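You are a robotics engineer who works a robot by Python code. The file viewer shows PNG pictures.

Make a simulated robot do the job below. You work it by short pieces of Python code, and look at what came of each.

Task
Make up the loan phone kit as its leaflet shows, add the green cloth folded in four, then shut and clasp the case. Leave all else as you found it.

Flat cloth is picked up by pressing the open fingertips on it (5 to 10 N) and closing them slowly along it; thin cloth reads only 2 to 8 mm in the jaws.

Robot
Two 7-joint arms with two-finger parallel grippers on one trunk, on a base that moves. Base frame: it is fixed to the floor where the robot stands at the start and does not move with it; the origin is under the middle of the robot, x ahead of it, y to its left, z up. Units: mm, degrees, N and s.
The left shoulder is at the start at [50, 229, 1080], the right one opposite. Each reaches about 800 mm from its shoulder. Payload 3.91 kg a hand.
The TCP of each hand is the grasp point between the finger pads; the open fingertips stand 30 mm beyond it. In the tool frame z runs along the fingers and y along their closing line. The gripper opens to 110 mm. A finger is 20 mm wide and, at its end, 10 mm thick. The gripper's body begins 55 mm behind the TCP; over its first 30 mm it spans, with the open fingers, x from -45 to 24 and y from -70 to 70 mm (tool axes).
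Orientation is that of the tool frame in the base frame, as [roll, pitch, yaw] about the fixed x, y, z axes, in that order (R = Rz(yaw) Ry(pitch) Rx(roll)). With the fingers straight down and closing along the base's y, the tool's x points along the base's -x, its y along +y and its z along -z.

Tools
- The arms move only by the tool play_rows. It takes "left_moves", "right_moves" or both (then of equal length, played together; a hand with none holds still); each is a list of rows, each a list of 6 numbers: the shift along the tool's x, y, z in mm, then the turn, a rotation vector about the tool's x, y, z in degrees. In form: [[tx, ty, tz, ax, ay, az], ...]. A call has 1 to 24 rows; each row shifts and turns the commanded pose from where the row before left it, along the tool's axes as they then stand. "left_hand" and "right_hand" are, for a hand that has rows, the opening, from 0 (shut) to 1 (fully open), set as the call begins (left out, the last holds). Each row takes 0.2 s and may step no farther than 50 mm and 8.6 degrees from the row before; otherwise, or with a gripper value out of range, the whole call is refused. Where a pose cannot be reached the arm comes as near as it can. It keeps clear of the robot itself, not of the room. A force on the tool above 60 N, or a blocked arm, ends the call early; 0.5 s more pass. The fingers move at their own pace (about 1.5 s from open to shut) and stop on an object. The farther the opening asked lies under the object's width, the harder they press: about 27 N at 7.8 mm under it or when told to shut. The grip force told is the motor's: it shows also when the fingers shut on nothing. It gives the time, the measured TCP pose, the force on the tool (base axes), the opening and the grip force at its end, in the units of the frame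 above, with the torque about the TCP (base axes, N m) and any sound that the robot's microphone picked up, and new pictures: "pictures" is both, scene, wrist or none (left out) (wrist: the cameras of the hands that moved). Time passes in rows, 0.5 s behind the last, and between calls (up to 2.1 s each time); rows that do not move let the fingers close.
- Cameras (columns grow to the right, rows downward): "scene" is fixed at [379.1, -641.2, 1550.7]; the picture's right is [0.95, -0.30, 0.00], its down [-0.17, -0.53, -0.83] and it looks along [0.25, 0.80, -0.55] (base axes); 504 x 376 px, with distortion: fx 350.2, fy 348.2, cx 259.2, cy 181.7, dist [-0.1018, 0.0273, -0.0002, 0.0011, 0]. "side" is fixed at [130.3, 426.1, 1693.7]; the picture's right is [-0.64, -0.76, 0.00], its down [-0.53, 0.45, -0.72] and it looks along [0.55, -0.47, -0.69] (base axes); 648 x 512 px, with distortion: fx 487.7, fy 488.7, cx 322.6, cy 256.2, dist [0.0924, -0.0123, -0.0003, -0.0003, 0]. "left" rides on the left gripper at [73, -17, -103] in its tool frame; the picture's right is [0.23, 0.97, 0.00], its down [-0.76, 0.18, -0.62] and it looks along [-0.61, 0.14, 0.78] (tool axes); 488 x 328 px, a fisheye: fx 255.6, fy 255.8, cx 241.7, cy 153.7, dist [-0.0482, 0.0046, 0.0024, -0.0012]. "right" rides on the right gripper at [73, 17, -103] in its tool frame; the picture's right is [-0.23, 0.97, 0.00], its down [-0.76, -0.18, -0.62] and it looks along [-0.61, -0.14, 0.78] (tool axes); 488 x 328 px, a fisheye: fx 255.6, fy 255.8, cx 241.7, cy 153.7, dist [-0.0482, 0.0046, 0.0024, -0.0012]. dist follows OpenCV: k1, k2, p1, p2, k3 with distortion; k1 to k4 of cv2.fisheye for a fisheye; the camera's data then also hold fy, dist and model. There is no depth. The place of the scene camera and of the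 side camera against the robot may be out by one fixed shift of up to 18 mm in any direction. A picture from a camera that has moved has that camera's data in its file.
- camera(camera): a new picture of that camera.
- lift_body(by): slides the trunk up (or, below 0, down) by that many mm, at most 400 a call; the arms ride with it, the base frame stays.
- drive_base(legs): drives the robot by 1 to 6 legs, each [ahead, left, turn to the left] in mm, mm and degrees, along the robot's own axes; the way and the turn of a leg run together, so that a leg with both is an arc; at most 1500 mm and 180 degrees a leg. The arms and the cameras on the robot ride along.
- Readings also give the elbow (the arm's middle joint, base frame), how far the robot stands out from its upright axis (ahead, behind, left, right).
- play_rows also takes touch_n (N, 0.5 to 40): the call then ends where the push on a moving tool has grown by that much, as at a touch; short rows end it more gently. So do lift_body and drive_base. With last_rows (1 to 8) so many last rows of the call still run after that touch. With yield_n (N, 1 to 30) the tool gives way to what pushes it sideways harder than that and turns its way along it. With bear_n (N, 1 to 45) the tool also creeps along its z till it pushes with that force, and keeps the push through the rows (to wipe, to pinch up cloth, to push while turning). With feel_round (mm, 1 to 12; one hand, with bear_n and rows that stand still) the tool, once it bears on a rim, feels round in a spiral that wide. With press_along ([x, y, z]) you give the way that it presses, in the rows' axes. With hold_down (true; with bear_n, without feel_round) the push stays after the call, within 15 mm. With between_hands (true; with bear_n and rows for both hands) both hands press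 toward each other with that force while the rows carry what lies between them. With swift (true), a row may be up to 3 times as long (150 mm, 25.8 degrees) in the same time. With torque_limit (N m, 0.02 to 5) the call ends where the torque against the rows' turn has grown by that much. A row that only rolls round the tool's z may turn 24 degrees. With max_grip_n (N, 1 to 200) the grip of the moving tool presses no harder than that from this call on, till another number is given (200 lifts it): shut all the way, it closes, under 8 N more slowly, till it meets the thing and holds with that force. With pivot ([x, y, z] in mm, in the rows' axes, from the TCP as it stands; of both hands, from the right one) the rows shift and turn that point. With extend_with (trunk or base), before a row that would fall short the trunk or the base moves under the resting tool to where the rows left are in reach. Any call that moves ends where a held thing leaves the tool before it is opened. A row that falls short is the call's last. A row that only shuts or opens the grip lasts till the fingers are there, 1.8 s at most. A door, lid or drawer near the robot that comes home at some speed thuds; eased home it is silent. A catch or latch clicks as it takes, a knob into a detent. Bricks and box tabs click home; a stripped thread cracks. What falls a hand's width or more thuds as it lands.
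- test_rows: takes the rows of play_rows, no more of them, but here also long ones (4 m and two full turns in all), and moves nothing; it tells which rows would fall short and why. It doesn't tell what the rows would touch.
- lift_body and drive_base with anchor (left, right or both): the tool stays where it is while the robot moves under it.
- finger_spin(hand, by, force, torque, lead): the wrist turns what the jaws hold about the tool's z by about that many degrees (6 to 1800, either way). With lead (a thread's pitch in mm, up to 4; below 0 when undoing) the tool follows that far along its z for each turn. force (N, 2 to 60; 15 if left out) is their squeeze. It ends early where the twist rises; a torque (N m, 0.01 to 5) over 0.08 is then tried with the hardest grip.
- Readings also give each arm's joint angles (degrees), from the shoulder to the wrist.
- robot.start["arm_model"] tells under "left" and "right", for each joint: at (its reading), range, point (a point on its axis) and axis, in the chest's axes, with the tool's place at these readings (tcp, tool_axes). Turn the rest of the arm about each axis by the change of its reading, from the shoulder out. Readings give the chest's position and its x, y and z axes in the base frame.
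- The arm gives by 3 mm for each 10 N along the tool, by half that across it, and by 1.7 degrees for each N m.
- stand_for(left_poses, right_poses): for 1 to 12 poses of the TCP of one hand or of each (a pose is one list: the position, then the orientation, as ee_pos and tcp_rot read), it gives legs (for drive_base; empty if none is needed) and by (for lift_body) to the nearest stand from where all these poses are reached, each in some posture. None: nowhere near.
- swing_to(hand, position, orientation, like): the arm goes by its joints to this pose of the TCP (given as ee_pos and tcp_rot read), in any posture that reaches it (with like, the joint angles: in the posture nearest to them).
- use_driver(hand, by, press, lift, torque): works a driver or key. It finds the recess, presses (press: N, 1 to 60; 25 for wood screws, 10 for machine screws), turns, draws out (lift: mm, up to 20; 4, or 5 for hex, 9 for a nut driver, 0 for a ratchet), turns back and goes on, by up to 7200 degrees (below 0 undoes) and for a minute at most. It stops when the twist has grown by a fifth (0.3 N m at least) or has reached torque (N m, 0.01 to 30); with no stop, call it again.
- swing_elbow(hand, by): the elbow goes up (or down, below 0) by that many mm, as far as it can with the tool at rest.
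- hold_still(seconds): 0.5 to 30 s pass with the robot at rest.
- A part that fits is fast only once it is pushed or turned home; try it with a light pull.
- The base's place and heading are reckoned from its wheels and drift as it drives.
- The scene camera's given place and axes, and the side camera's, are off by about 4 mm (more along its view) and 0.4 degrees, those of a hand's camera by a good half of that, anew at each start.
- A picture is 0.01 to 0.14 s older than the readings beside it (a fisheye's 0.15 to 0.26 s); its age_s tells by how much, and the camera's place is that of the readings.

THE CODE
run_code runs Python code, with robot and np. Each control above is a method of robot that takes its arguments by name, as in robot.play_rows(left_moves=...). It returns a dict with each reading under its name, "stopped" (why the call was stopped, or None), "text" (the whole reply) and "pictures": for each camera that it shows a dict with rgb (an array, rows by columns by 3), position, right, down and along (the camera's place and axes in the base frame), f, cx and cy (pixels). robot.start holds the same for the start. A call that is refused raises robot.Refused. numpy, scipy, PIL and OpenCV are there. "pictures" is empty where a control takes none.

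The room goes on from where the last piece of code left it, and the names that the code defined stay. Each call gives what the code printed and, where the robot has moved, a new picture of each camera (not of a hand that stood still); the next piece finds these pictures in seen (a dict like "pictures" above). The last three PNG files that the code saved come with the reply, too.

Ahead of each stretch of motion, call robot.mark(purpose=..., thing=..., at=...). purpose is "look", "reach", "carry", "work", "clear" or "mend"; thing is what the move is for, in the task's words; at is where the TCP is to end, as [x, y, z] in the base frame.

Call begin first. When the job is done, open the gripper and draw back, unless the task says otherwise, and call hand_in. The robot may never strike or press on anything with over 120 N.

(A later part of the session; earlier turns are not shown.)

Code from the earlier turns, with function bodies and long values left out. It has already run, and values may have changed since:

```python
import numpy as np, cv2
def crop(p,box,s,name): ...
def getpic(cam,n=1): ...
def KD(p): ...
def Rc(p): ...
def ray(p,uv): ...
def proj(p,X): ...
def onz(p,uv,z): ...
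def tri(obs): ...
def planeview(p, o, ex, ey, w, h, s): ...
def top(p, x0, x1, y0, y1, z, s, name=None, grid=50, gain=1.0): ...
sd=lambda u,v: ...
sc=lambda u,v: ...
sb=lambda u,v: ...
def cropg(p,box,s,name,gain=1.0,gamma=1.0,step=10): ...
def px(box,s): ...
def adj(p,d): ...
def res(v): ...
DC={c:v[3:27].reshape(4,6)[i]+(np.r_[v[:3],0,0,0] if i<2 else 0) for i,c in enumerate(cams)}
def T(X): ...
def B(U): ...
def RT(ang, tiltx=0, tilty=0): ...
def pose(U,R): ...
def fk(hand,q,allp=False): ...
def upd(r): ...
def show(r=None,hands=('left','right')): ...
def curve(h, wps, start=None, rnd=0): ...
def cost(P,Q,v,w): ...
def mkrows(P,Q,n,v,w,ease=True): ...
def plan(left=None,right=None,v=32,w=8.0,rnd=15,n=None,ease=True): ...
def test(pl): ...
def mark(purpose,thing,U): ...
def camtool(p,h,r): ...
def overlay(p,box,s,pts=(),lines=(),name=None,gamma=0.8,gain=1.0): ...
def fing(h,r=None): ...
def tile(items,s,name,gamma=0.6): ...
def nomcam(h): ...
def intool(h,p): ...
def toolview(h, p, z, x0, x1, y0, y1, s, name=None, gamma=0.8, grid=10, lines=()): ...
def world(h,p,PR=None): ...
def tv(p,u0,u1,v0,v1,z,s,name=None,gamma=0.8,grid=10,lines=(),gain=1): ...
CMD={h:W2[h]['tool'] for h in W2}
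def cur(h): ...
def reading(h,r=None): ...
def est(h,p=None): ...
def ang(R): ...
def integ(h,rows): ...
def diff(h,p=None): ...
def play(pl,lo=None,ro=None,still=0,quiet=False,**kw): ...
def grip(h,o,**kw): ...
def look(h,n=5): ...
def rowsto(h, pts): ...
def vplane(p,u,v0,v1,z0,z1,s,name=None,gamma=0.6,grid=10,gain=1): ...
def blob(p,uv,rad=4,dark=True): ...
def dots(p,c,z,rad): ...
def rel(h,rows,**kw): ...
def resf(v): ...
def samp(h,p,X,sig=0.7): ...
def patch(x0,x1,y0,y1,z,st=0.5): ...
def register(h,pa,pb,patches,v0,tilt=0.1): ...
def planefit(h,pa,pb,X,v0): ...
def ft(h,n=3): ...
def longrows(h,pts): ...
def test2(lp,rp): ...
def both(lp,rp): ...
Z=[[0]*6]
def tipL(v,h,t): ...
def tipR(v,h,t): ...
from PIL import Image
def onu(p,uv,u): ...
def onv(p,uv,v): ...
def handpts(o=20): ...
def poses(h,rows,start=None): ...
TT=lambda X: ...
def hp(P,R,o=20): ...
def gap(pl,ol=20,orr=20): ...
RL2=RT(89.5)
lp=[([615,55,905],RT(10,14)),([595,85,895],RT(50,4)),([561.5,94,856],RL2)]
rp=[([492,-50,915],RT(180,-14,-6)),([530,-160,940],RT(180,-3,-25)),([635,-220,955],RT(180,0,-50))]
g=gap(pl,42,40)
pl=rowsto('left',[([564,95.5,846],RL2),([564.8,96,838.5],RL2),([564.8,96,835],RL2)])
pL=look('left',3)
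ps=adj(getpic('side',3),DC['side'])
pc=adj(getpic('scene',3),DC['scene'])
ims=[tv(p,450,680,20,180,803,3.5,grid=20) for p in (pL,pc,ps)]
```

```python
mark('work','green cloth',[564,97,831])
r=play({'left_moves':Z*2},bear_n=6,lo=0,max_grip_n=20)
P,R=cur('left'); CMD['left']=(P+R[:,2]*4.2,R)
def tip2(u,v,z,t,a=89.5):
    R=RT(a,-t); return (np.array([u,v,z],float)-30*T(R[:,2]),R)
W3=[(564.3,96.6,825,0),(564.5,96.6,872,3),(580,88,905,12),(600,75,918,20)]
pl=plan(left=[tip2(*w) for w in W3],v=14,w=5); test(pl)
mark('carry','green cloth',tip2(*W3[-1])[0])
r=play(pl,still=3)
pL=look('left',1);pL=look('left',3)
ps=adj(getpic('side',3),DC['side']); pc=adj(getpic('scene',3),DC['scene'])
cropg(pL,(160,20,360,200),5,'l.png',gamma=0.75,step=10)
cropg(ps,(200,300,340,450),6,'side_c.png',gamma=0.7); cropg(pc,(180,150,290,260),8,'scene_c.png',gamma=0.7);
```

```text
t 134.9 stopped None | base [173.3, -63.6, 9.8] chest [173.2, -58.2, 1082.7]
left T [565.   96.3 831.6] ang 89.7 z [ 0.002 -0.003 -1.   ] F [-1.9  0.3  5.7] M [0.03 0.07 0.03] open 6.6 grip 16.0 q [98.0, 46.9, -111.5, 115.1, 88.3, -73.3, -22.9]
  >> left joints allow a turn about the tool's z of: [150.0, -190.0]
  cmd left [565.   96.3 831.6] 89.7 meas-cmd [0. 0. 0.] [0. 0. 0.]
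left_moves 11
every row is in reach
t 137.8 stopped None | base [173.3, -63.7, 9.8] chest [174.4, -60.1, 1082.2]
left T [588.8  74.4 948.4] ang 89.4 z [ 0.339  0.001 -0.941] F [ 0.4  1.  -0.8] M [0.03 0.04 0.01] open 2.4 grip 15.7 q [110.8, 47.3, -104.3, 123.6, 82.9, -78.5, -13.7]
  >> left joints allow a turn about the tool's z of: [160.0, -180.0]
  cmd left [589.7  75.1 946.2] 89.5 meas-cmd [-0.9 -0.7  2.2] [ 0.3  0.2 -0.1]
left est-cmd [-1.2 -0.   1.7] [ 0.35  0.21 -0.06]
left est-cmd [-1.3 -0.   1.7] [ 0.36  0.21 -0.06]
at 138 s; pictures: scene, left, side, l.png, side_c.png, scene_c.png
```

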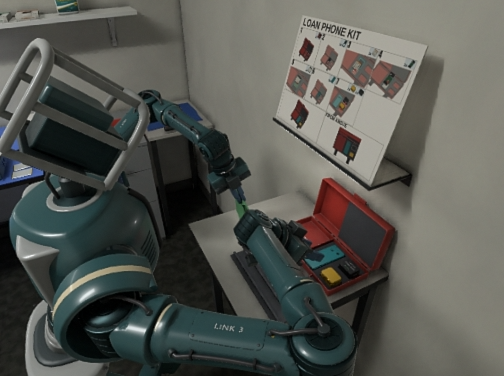

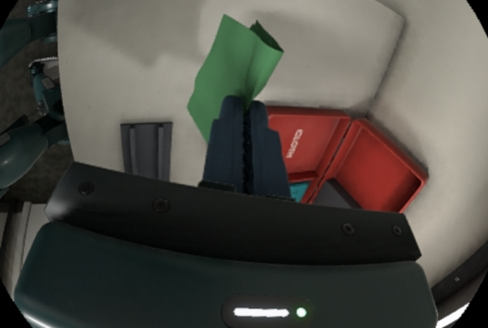

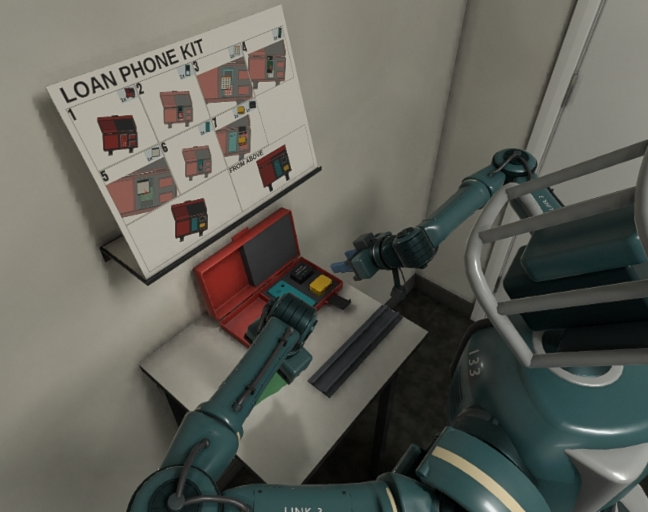

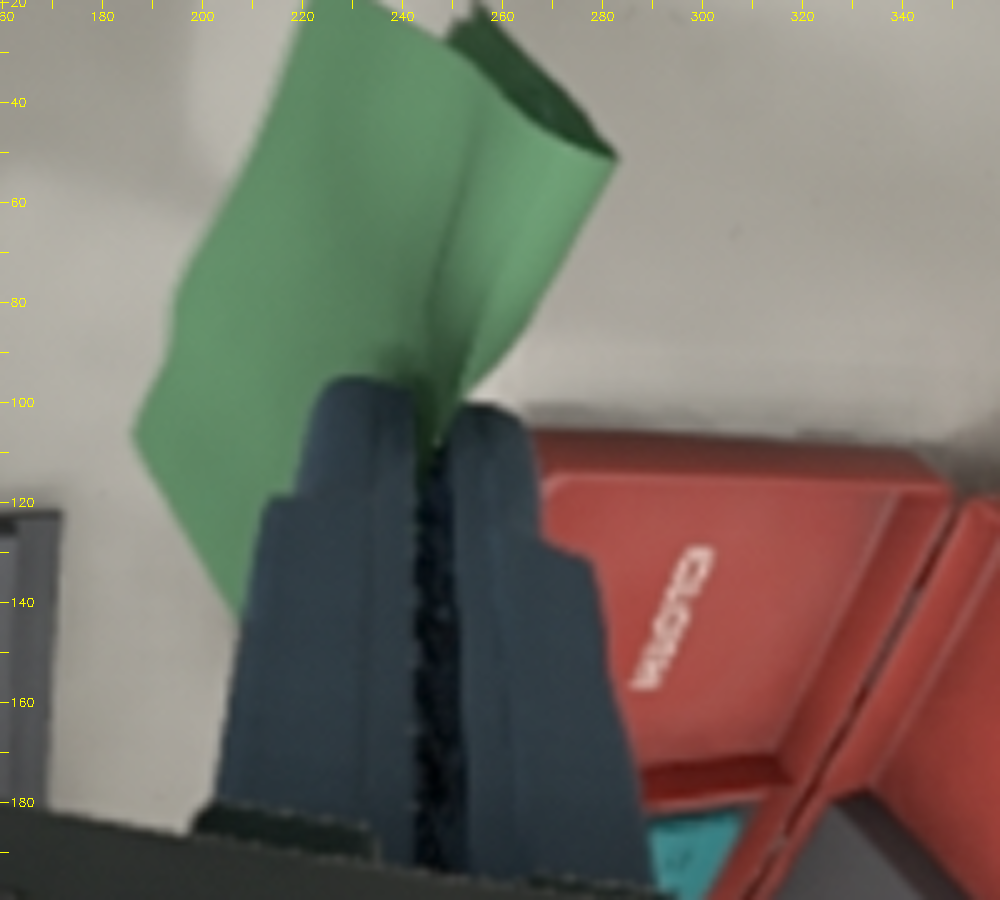

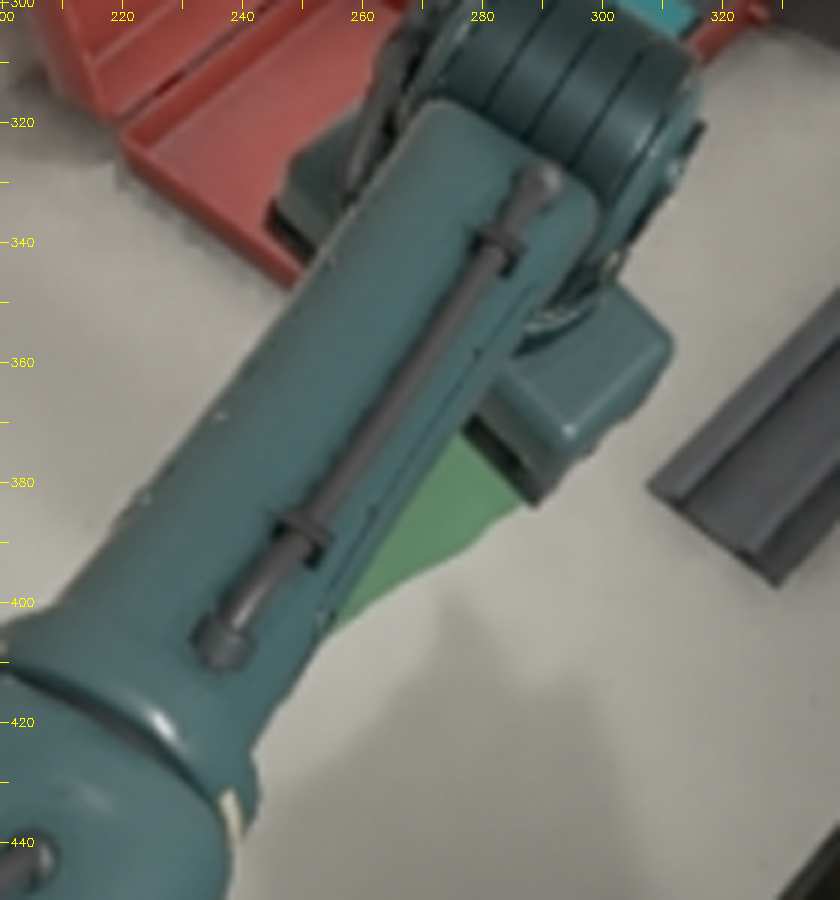

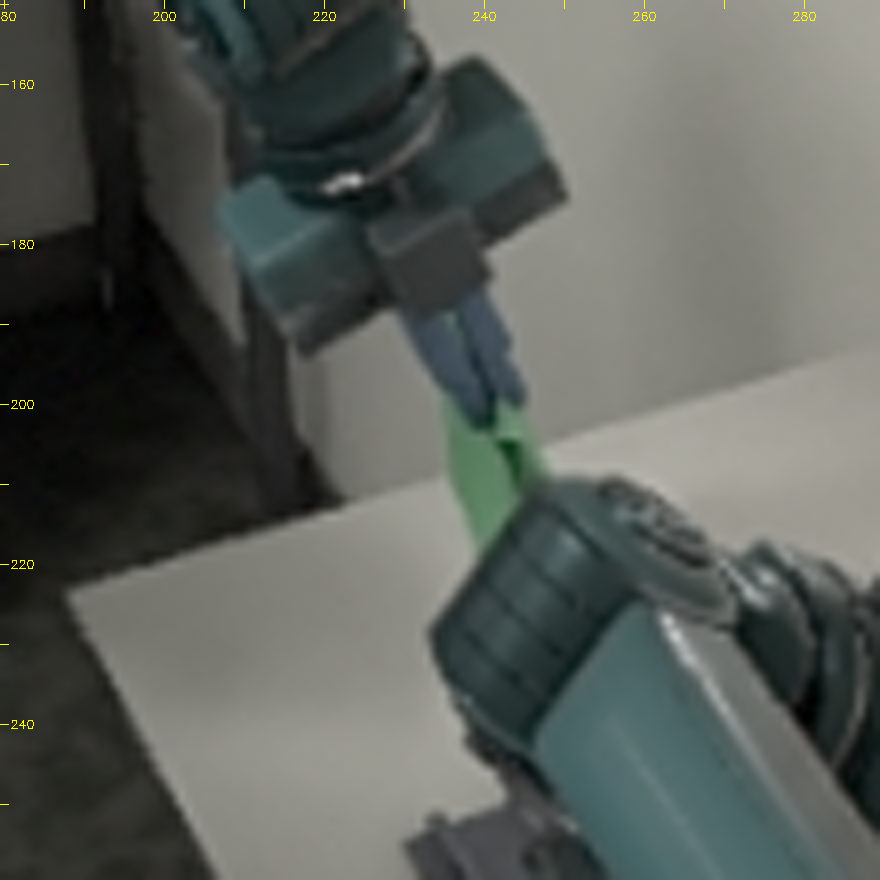

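```python
pL=look('left',8); ps=adj(getpic('side',8),DC['side']); pc=adj(getpic('scene',8),DC['scene'])
print('cam',T(pL['position']).round(1))
for u in (580,590,600,610): print(u,onu(pL,[(222,14),(186,106),(195,77),(257,21),(283,51),(208,145)],u).round(0).tolist())
for u in (580,590,600,610): print('side',u,onu(ps,[(255,406),(286,384),(277,392)],u).round(0).tolist())
for v in (30,40,75,110): print('scene',v,onv(pc,[(235,201),(236,210),(239.5,219),(249,209),(243,204.5),(243,208)],v).round(0).tolist())
cropg(pL,(170,0,310,160),6,'l.png',gamma=0.55,step=10)
cropg(pc,(215,180,275,240),14,'scene_c.png',gamma=0.6);
```

```text
left est-cmd [-1.3 -0.   1.7] [ 0.36  0.21 -0.06]
cam [ 539.3  148.3 1037.7]
580 [[580.0, 130.0, 907.0], [580.0, 43.0, 856.0], [580.0, 77.0, 873.0], [580.0, 135.0, 951.0], [580.0, 131.0, 974.0], [580.0, 57.0, 926.0]]
590 [[590.0, 125.0, 875.0], [590.0, 17.0, 812.0], [590.0, 60.0, 833.0], [590.0, 132.0, 930.0], [590.0, 127.0, 958.0], [590.0, 35.0, 899.0]]
600 [[600.0, 121.0, 843.0], [600.0, -8.0, 767.0], [600.0, 42.0, 792.0], [600.0, 129.0, 908.0], [600.0, 123.0, 942.0], [600.0, 13.0, 871.0]]
610 [[610.0, 116.0, 811.0], [610.0, -34.0, 722.0], [610.0, 25.0, 752.0], [610.0, 126.0, 887.0], [610.0, 119.0, 927.0], [610.0, -10.0, 844.0]]
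side 580 [[580.0, 125.0, 881.0], [580.0, 45.0, 854.0], [580.0, 70.0, 857.0]]
side 590 [[590.0, 118.0, 859.0], [590.0, 36.0, 832.0], [590.0, 62.0, 835.0]]
side 600 [[600.0, 111.0, 838.0], [600.0, 27.0, 810.0], [600.0, 53.0, 813.0]]
side 610 [[610.0, 104.0, 817.0], [610.0, 18.0, 788.0], [610.0, 44.0, 791.0]]
scene 30 [[557.0, 30.0, 961.0], [559.0, 30.0, 928.0], [568.0, 30.0, 891.0], [599.0, 30.0, 917.0], [581.0, 30.0, 940.0], [581.0, 30.0, 927.0]]
scene 40 [[561.0, 40.0, 953.0], [563.0, 40.0, 920.0], [573.0, 40.0, 882.0], [604.0, 40.0, 908.0], [585.0, 40.0, 932.0], [585.0, 40.0, 919.0]]
scene 75 [[575.0, 75.0, 925.0], [577.0, 75.0, 890.0], [587.0, 75.0, 851.0], [621.0, 75.0, 878.0], [601.0, 75.0, 903.0], [600.0, 75.0, 889.0]]
scene 110 [[590.0, 110.0, 896.0], [592.0, 110.0, 860.0], [602.0, 110.0, 819.0], [637.0, 110.0, 848.0], [616.0, 110.0, 874.0], [616.0, 110.0, 860.0]]
at 138 s; pictures: l.png, scene_c.png
```

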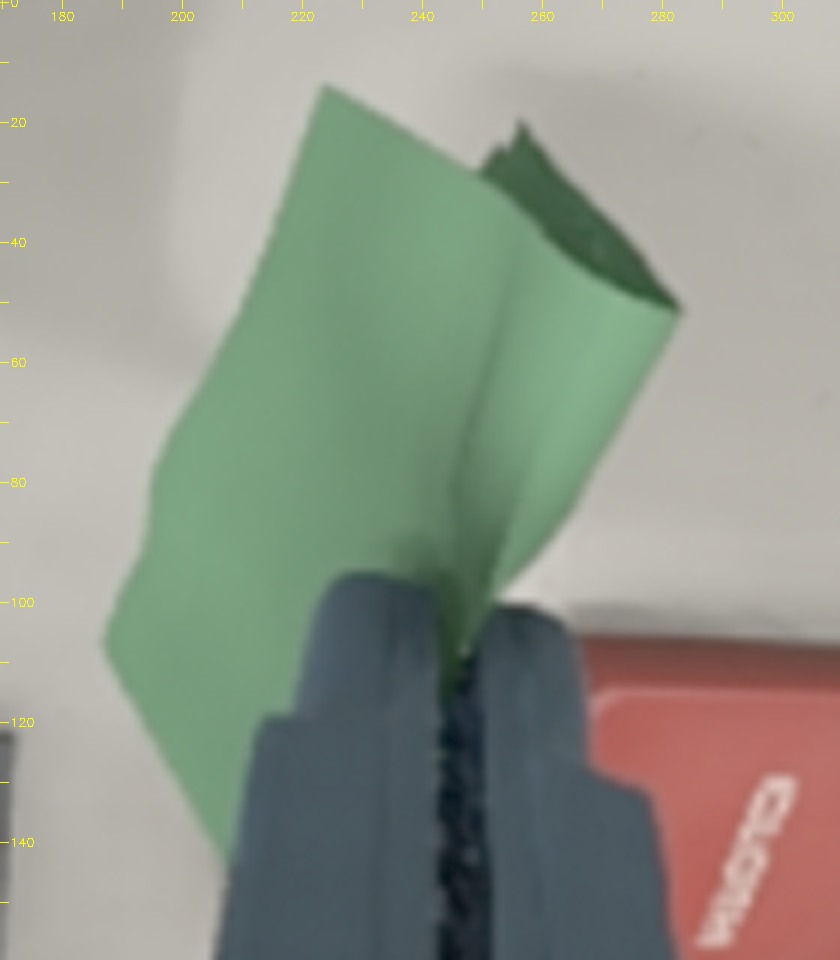

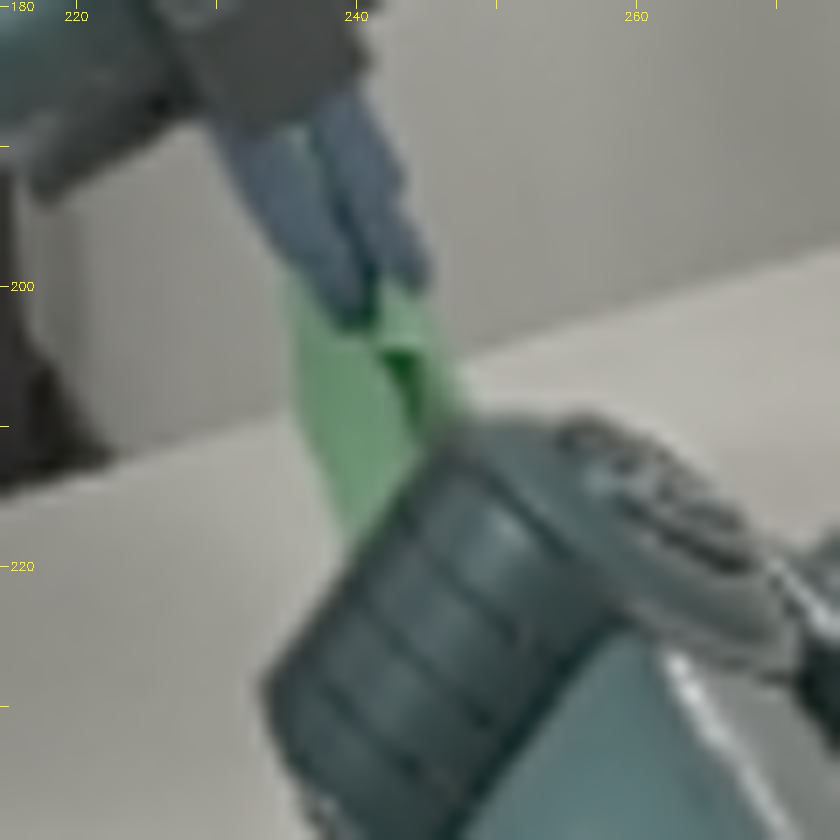

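```python
W4=[(690,0,921,29),(740,-42,915,34),(772,-49,902,36)]
pl=plan(left=[tip2(*w) for w in W4],v=22,w=5); test(pl); print(gap(pl,3,40))
for P,R in poses('left',pl['left_moves']):
    H=hp(P,R,3); m=H[:,0]>735
    print(T(P).round(0),'top under shelf',H[m,2].max().round(0) if m.any() else None)
mark('carry','green cloth',tip2(*W4[-1])[0])
r=play(pl,still=4)
pL=look('left',1);pL=look('left',4); pR=look('right',4)
ps=adj(getpic('side',5),DC['side']); pc=adj(getpic('scene',5),DC['scene'])
cropg(pL,(160,0,380,200),5,'l.png',gamma=0.7,step=10)
a=cropg(ps,(190,250,310,370),7,None,gamma=0.7); b=cropg(pc,(265,180,349,264),10,None,gamma=0.7)
Image.fromarray(np.hstack([a,b])).save('sc.png')
cropg(pR,(300,0,488,170),5,'r.png',gamma=0.7,step=10);
```

```text
left_moves 11
every row is in reach
[180, 165, 151, 137, 123, 109, 95, 81, 71, 69, 69]
[599.  67. 946.] top under shelf None
[615.  53. 946.] top under shelf None
[631.  39. 947.] top under shelf None
[647.  25. 947.] top under shelf None
[664.  10. 947.] top under shelf None
[680.  -4. 946.] top under shelf None
[696. -18. 944.] top under shelf None
[712. -32. 942.] top under shelf 927.0
[730. -43. 937.] top under shelf 1029.0
[746. -47. 930.] top under shelf 1035.0
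[754. -49. 926.] top under shelf 1039.0
t 141.3 stopped None | base [173.3, -63.7, 9.8] chest [174.4, -60.1, 1082.5]
left T [751.9 -50.  926.6] ang 89.5 z [ 0.589 -0.005 -0.808] F [-0.3 -0.6 -0.5] M [ 0.    0.01 -0.02] open 2.4 grip 15.5 q [101.3, 17.4, -105.6, 87.3, 65.5, -67.3, -12.3]
  >> left joints allow a turn about the tool's z of: [160.0, -240.0]
  cmd left [754.4 -48.8 926.3] 89.5 meas-cmd [-2.5 -1.2  0.3] [-0.  -0.1  0. ]
left est-cmd [-2.6 -0.7  0.5] [ 0.03 -0.1  -0.01]
left est-cmd [-2.6 -0.7  0.5] [ 0.03 -0.1  -0.01]
right est-cmd [3.  1.6 2.9] [-0.39  0.29  0.22]
at 141 s; pictures: scene, left, side, l.png, sc.png, r.png
```

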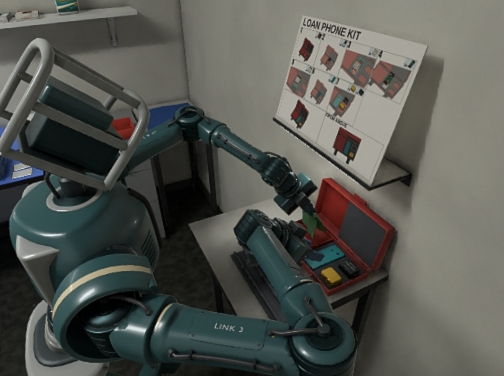

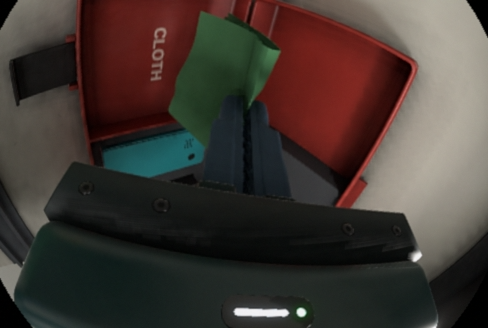

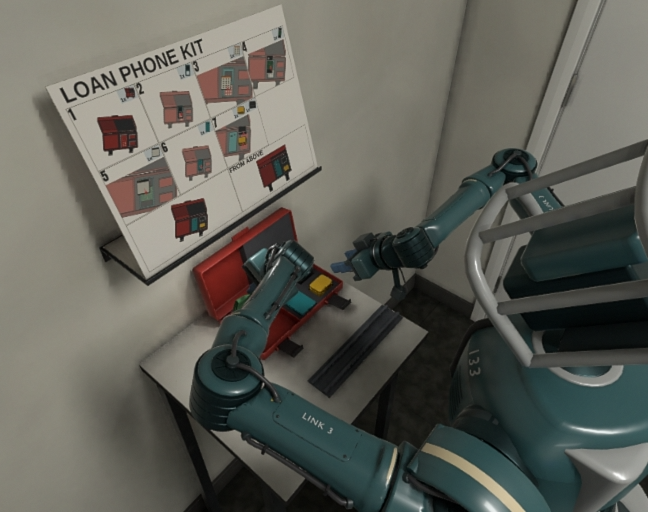

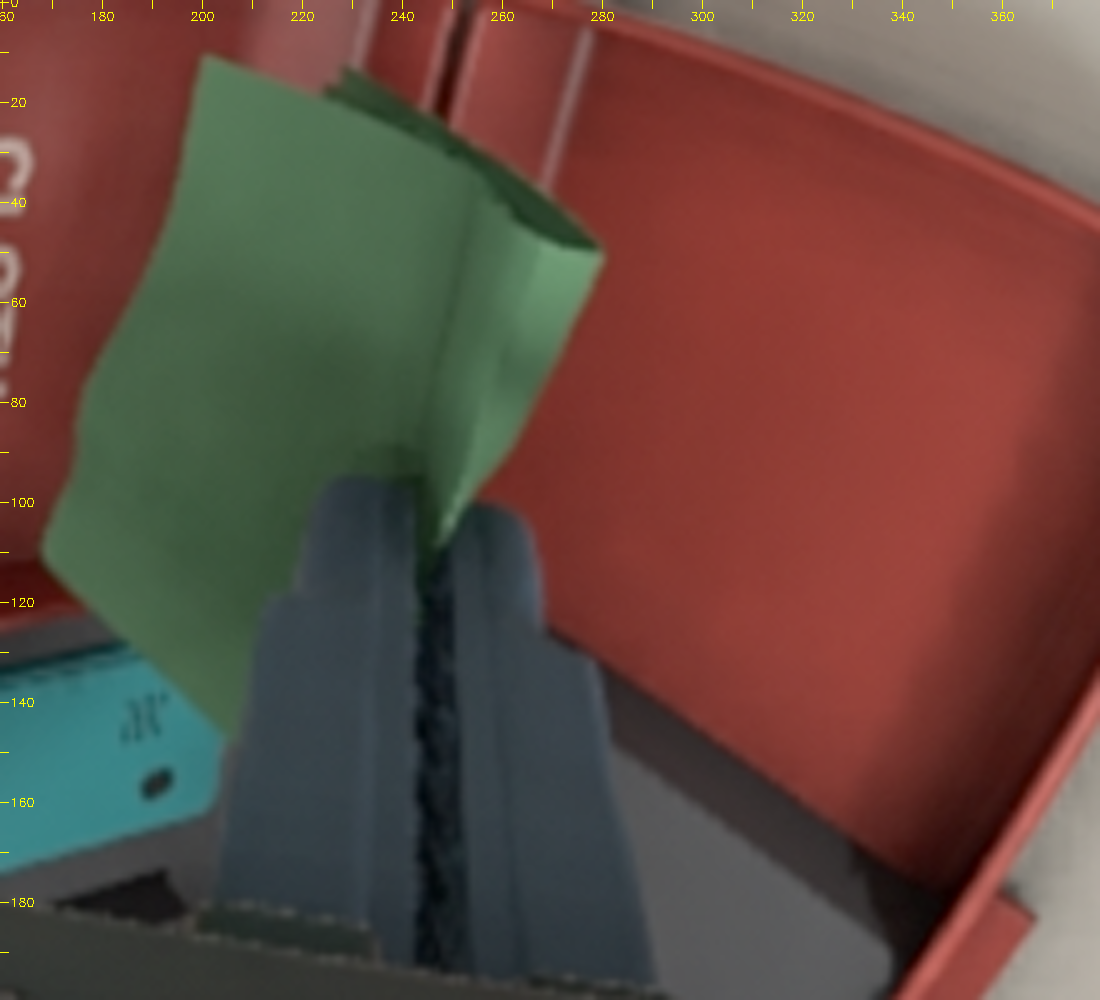

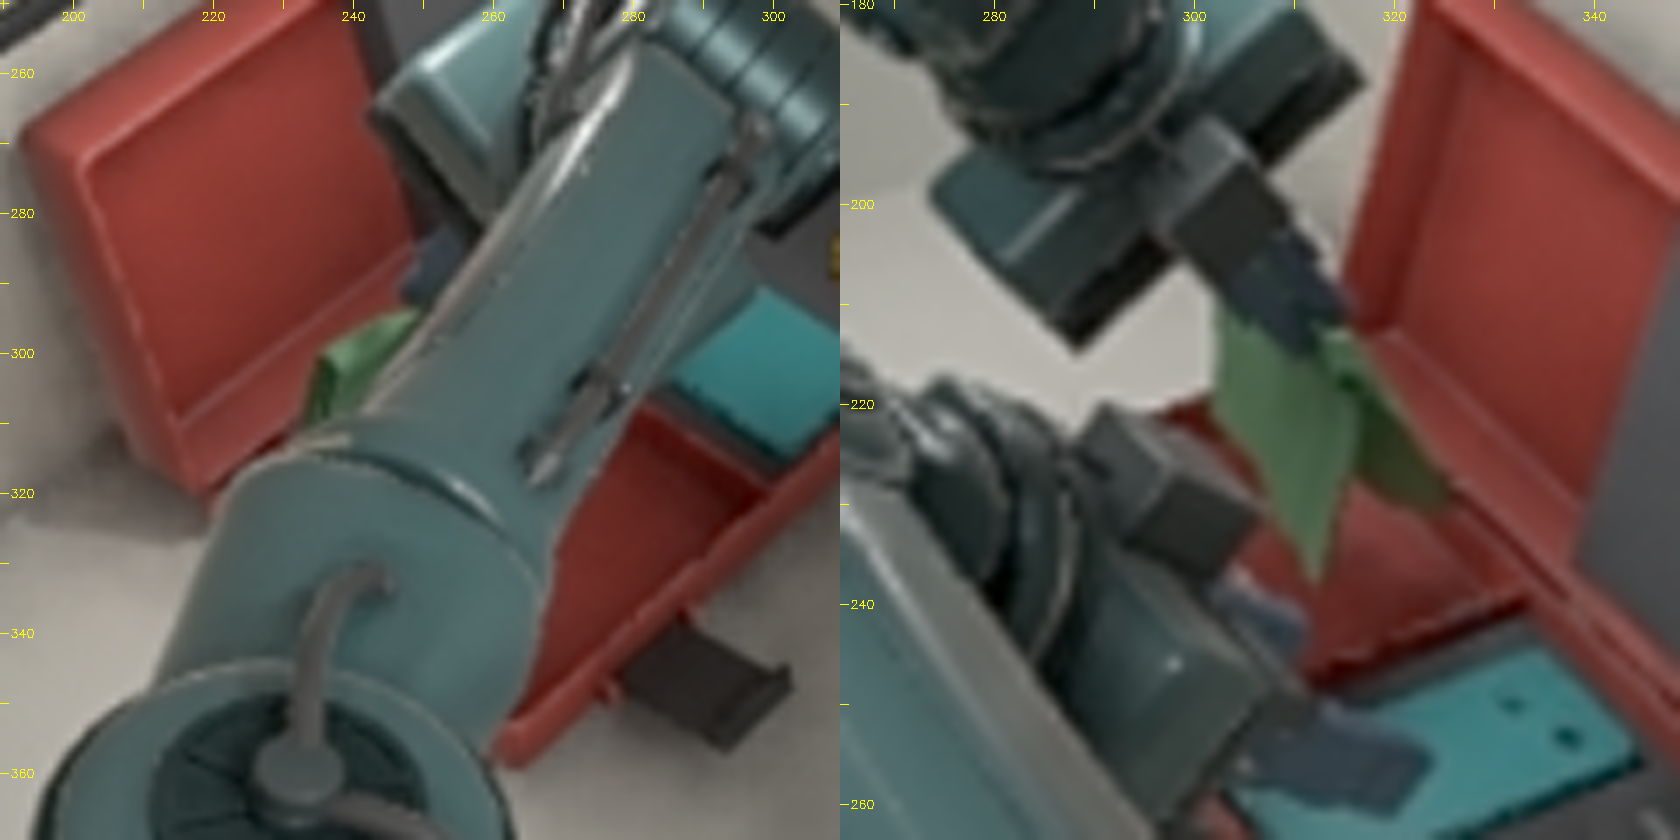

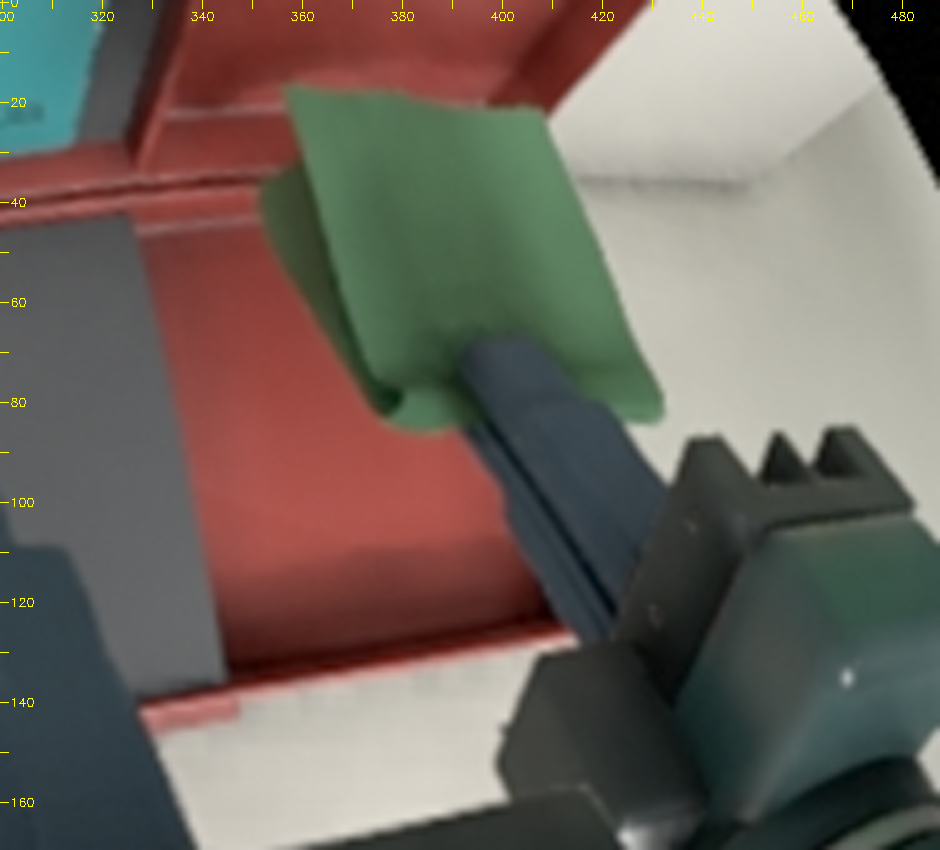

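```python
def tri2(obs):
    A=np.zeros((3,3)); b=np.zeros(3)
    for p,uv in obs:
        d=ray(p,np.array([uv],float))[0]; d/=np.linalg.norm(d); M=np.eye(3)-np.outer(d,d); A+=M; b+=M@p['position']
    X=np.linalg.solve(A,b)
    return T(X).round(1),[np.round(proj(p,X)[0]-uv,1).tolist() for p,uv in obs]
print('near-left',tri2([(pL,(200,10.5)),(pR,(408.5,21))]))
print('near-right',tri2([(pL,(167.5,110)),(pR,(356.5,16.3)),(pc,(312,238.5))]))
print('far-right',tri2([(pR,(351,37)),(pc,(326.5,230.5))]))
print('top-left',tri2([(pL,(280,51)),(pR,(431,83))]))
print('far-left',onv(pL,[(229,12.5),(224,17.5)],0).round(1),T(onz(pL,np.array([(229,12.5),(224,17.5)]),835)[0]).round(1))
print('top-right',tri2([(pR,(378,82)),(pc,(315.5,216.5))]))
# case rim from the left camera
tv(pL,660,860,-130,40,821.3,5,'tv.png',grid=10);
```

```text
near-left (array([772.3,  -1. , 828.3]), [[-1.4, -1.2], [-0.6, 0.8]])
near-right (array([753.2, -85. , 830.5]), [[-3.0, -0.6], [1.0, 0.4], [0.9, -0.1]])
far-right (array([808.6, -77.9, 831.8]), [[1.0, 0.5], [0.2, 0.5]])
top-left (array([770.2,  -2.5, 915.9]), [[-4.1, -3.9], [-0.8, 1.9]])
far-left [[792.1   0.  839.5]
 [772.3   0.  863.8]] [ 7.952e+02 -7.000e-01  8.350e+02]
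top-right (array([756.2, -83.5, 910.3]), [[1.9, 0.9], [0.5, 0.6]])
at 141 s; pictures: tv.png
```

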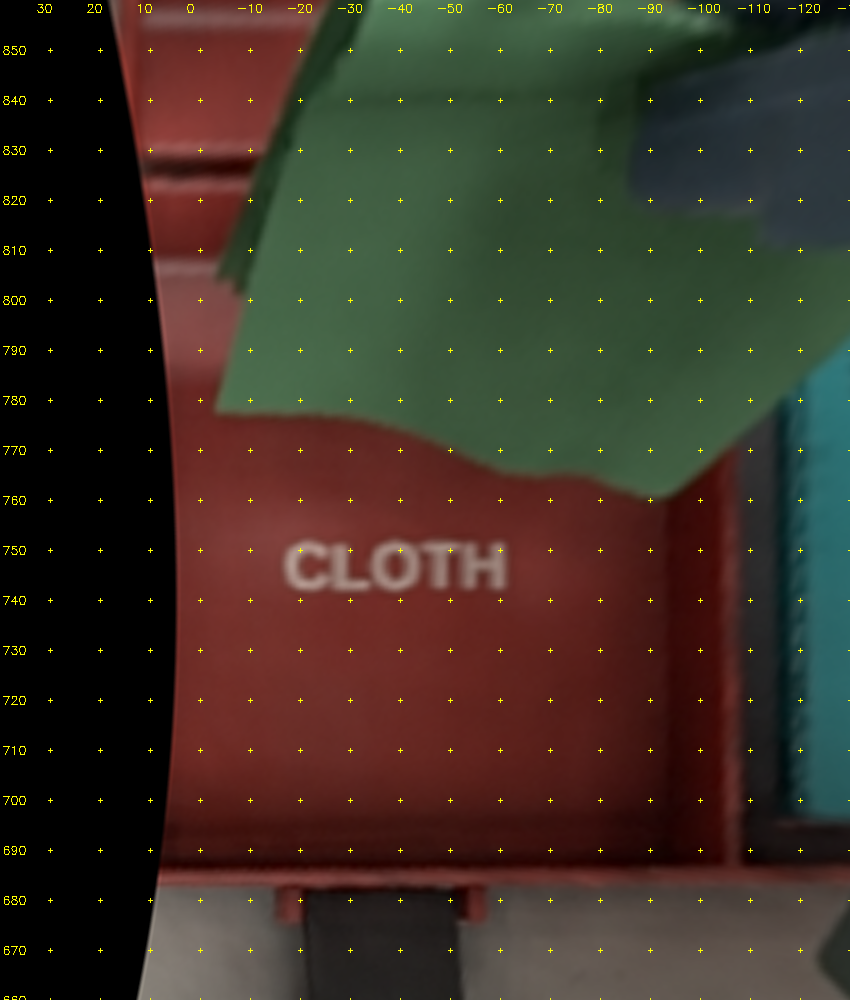

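```python
W5=[(800,-52,900,36),(811,-52,890,36),(808,-52,875,36),(785,-52,872,36),(757,-52,867,36)]
pl=plan(left=[tip2(*w) for w in W5],v=12,w=5,rnd=6); test(pl); print(gap(pl,3,40))
top=[]
for P,R in poses('left',pl['left_moves']):
    H=hp(P,R,3); m=H[:,0]>738; top.append(H[m,2].max())
print(np.round(top)); assert max(top)<1098
mark('carry','green cloth',tip2(*W5[-1])[0])
r=play(pl,still=2)
def views(lb=(120,0,340,200),rb=(300,0,488,170)):
    global pL,pR,ps,pc
    pL=look('left',1);pL=look('left',4); pR=look('right',4)
    ps=adj(getpic('side',5),DC['side']); pc=adj(getpic('scene',5),DC['scene'])
    a=cropg(pL,lb,4,None,gamma=0.7,step=10); b=cropg(pR,rb,4,None,gamma=0.7,step=10)
    h=max(a.shape[0],b.shape[0]); pad=lambda x: np.pad(x,((0,h-x.shape[0]),(0,0),(0,0)))
    Image.fromarray(np.hstack([pad(a),pad(b)])).save('lr.png')
    a=cropg(ps,(190,250,310,370),7,None,gamma=0.7); b=cropg(pc,(265,190,349,274),10,None,gamma=0.7)
    Image.fromarray(np.hstack([a,b])).save('sc.png')
views()
```

```text
left_moves 11
every row is in reach
[71, 71, 73, 74, 72, 69, 67, 67, 67, 67, 67]
[1039. 1063. 1061. 1056. 1045. 1036. 1035. 1021. 1007.  997.  996.]
t 144.0 stopped None | base [173.3, -63.7, 9.8] chest [174.4, -60.1, 1081.9]
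left T [737.7 -53.3 891.9] ang 89.4 z [ 0.584 -0.002 -0.812] F [0.5 0.6 0.1] M [ 0.03  0.01 -0.02] open 2.4 grip 16.0 q [99.4, 17.0, -108.7, 90.1, 62.2, -65.7, -7.2]
  >> left joints allow a turn about the tool's z of: [170.0, -240.0]
  cmd left [739.4 -51.8 891.3] 89.5 meas-cmd [-1.7 -1.5  0.6] [ 0.3  0.3 -0.1]
left est-cmd [-1.6 -1.2  0.5] [ 0.32  0.25 -0.03]
left est-cmd [-1.6 -1.2  0.5] [ 0.32  0.25 -0.03]
right est-cmd [2.7 1.9 2.8] [-0.39  0.29  0.22]
at 144 s; pictures: scene, left, side, lr.png, sc.png
```

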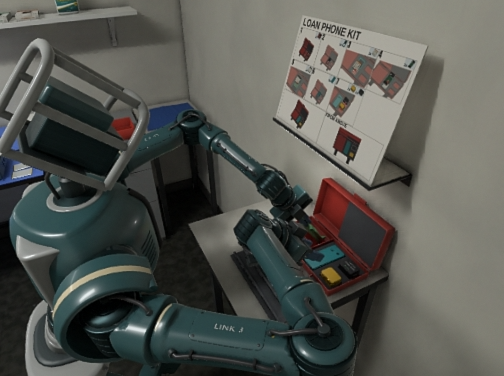

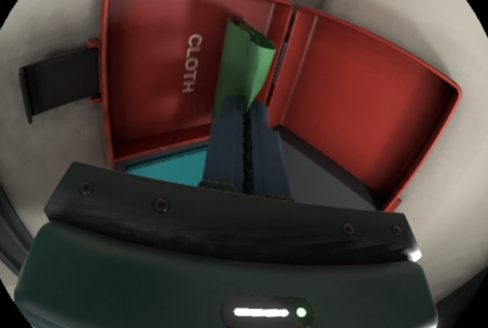

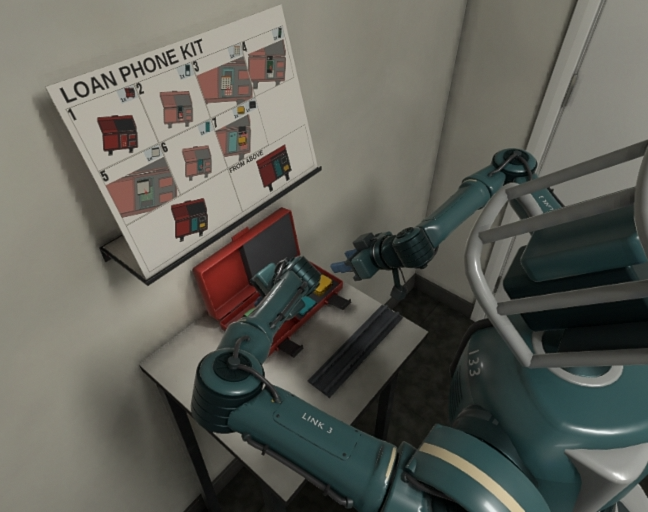

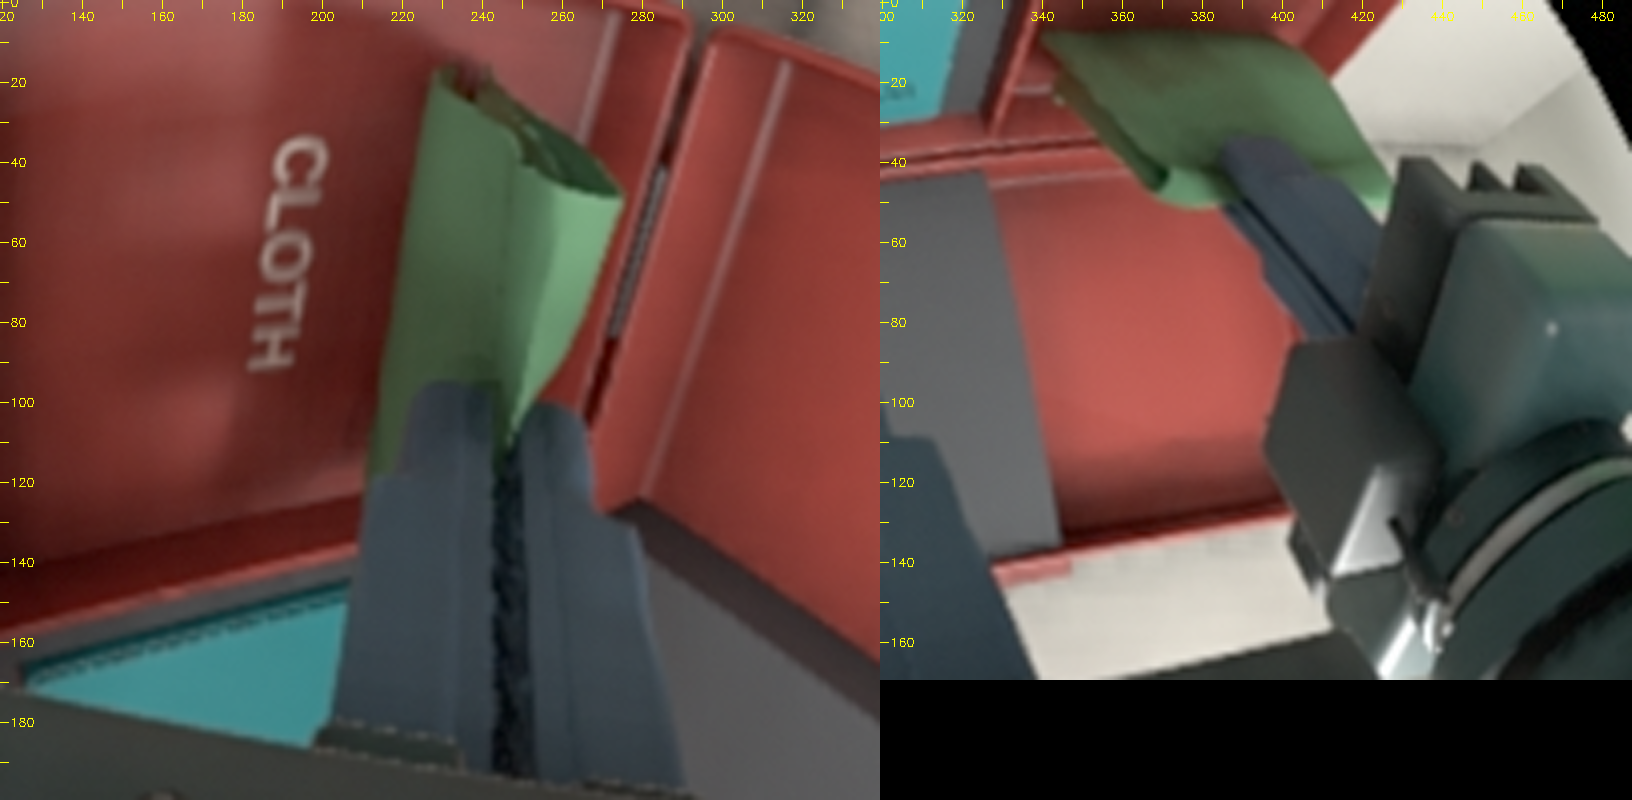

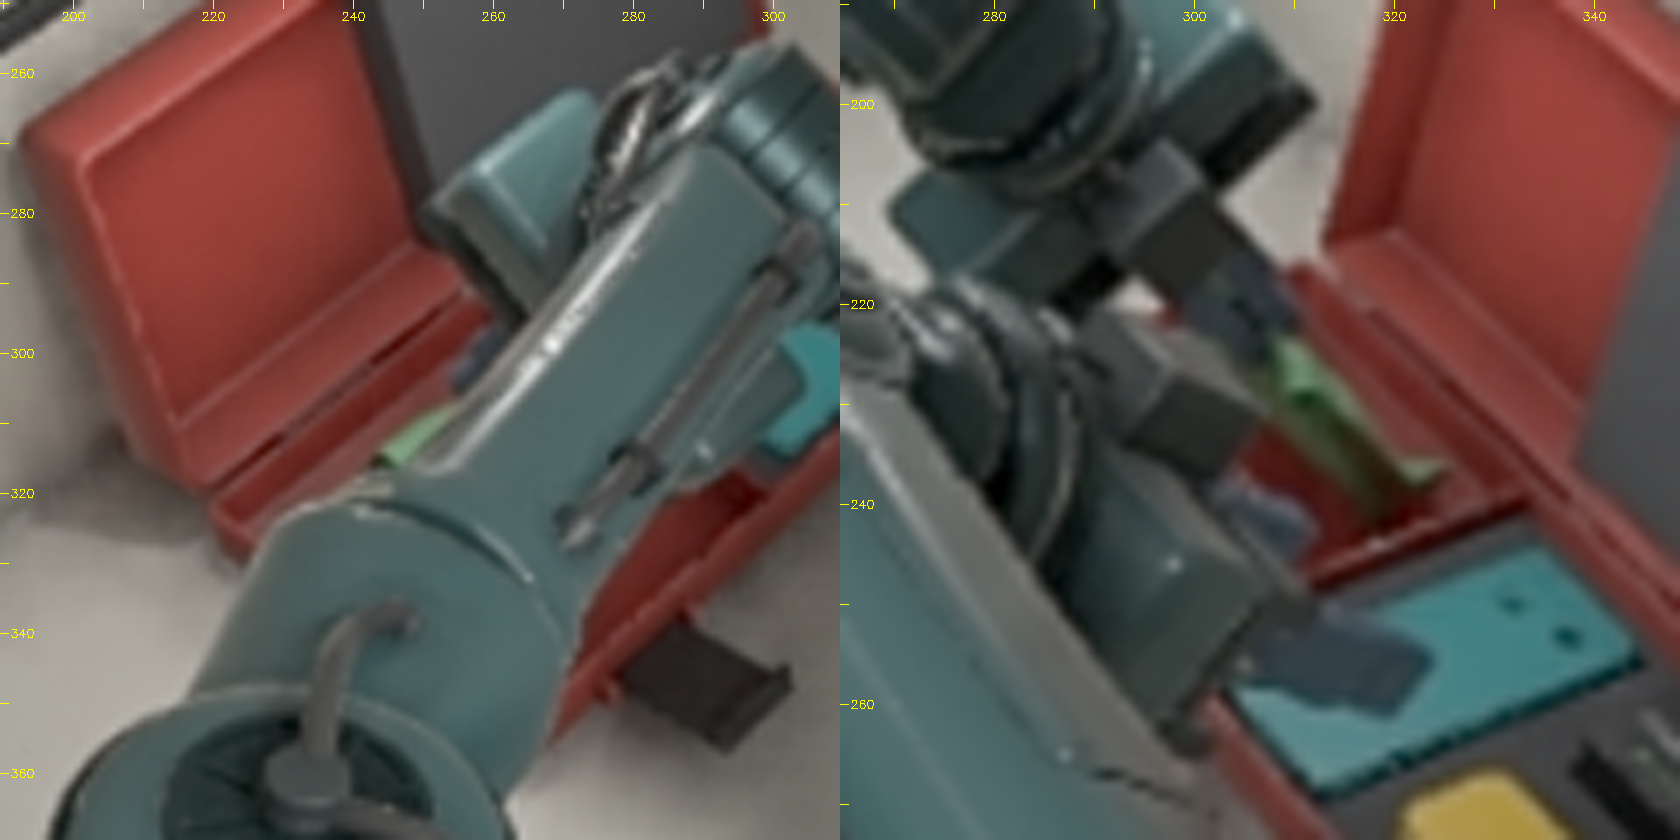

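```python
W6=[(741,-52,855,37),(726,-52,838,38),(716,-52,820,39)]
pl=plan(left=[tip2(*w) for w in W6],v=11,w=5,rnd=6); test(pl)
for P,R in poses('left',pl['left_moves']):
    H=hp(P,R,12); m=(H[:,0]<690); print(T(P).round(0),H[m,2].min().round(0), H[H[:,0]<650,2].min().round(0))
mark('carry','green cloth',tip2(*W6[-1])[0])
r=play(pl,still=2)
views()
tv(pL,660,860,-130,40,807,5,'tv.png',grid=10);
```

```text
left_moves 8
every row is in reach
[735. -52. 888.] 896.0 908.0
[728. -52. 882.] 889.0 889.0
[720. -52. 876.] 882.0 882.0
[714. -52. 869.] 871.0 875.0
[708. -52. 862.] 854.0 867.0
[703. -52. 854.] 841.0 858.0
[699. -52. 847.] 833.0 851.0
[697. -52. 843.] 829.0 847.0
t 146.1 stopped None | base [173.3, -63.7, 9.8] chest [174.4, -60.1, 1081.9]
left T [694.  -51.8 844. ] ang 89.4 z [ 0.624  0.    -0.781] F [ 0.4 -0.1  0.3] M [-0.04  0.05  0.01] open 2.4 grip 15.3 q [95.1, 18.3, -112.3, 100.1, 49.5, -67.9, 5.9]
  >> left joints allow a turn about the tool's z of: [200.0, -240.0]
  cmd left [697.1 -51.8 843.3] 89.5 meas-cmd [-3.1  0.1  0.7] [ 0.5  0.4 -0.1]
left est-cmd [-3.5 -0.3  0.9] [ 0.48  0.31 -0.05]
left est-cmd [-3.4 -0.4  1.1] [ 0.48  0.3  -0.05]
right est-cmd [2.6 2.  2.8] [-0.39  0.29  0.22]
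at 147 s; pictures: scene, left, side, lr.png, sc.png, tv.png
```

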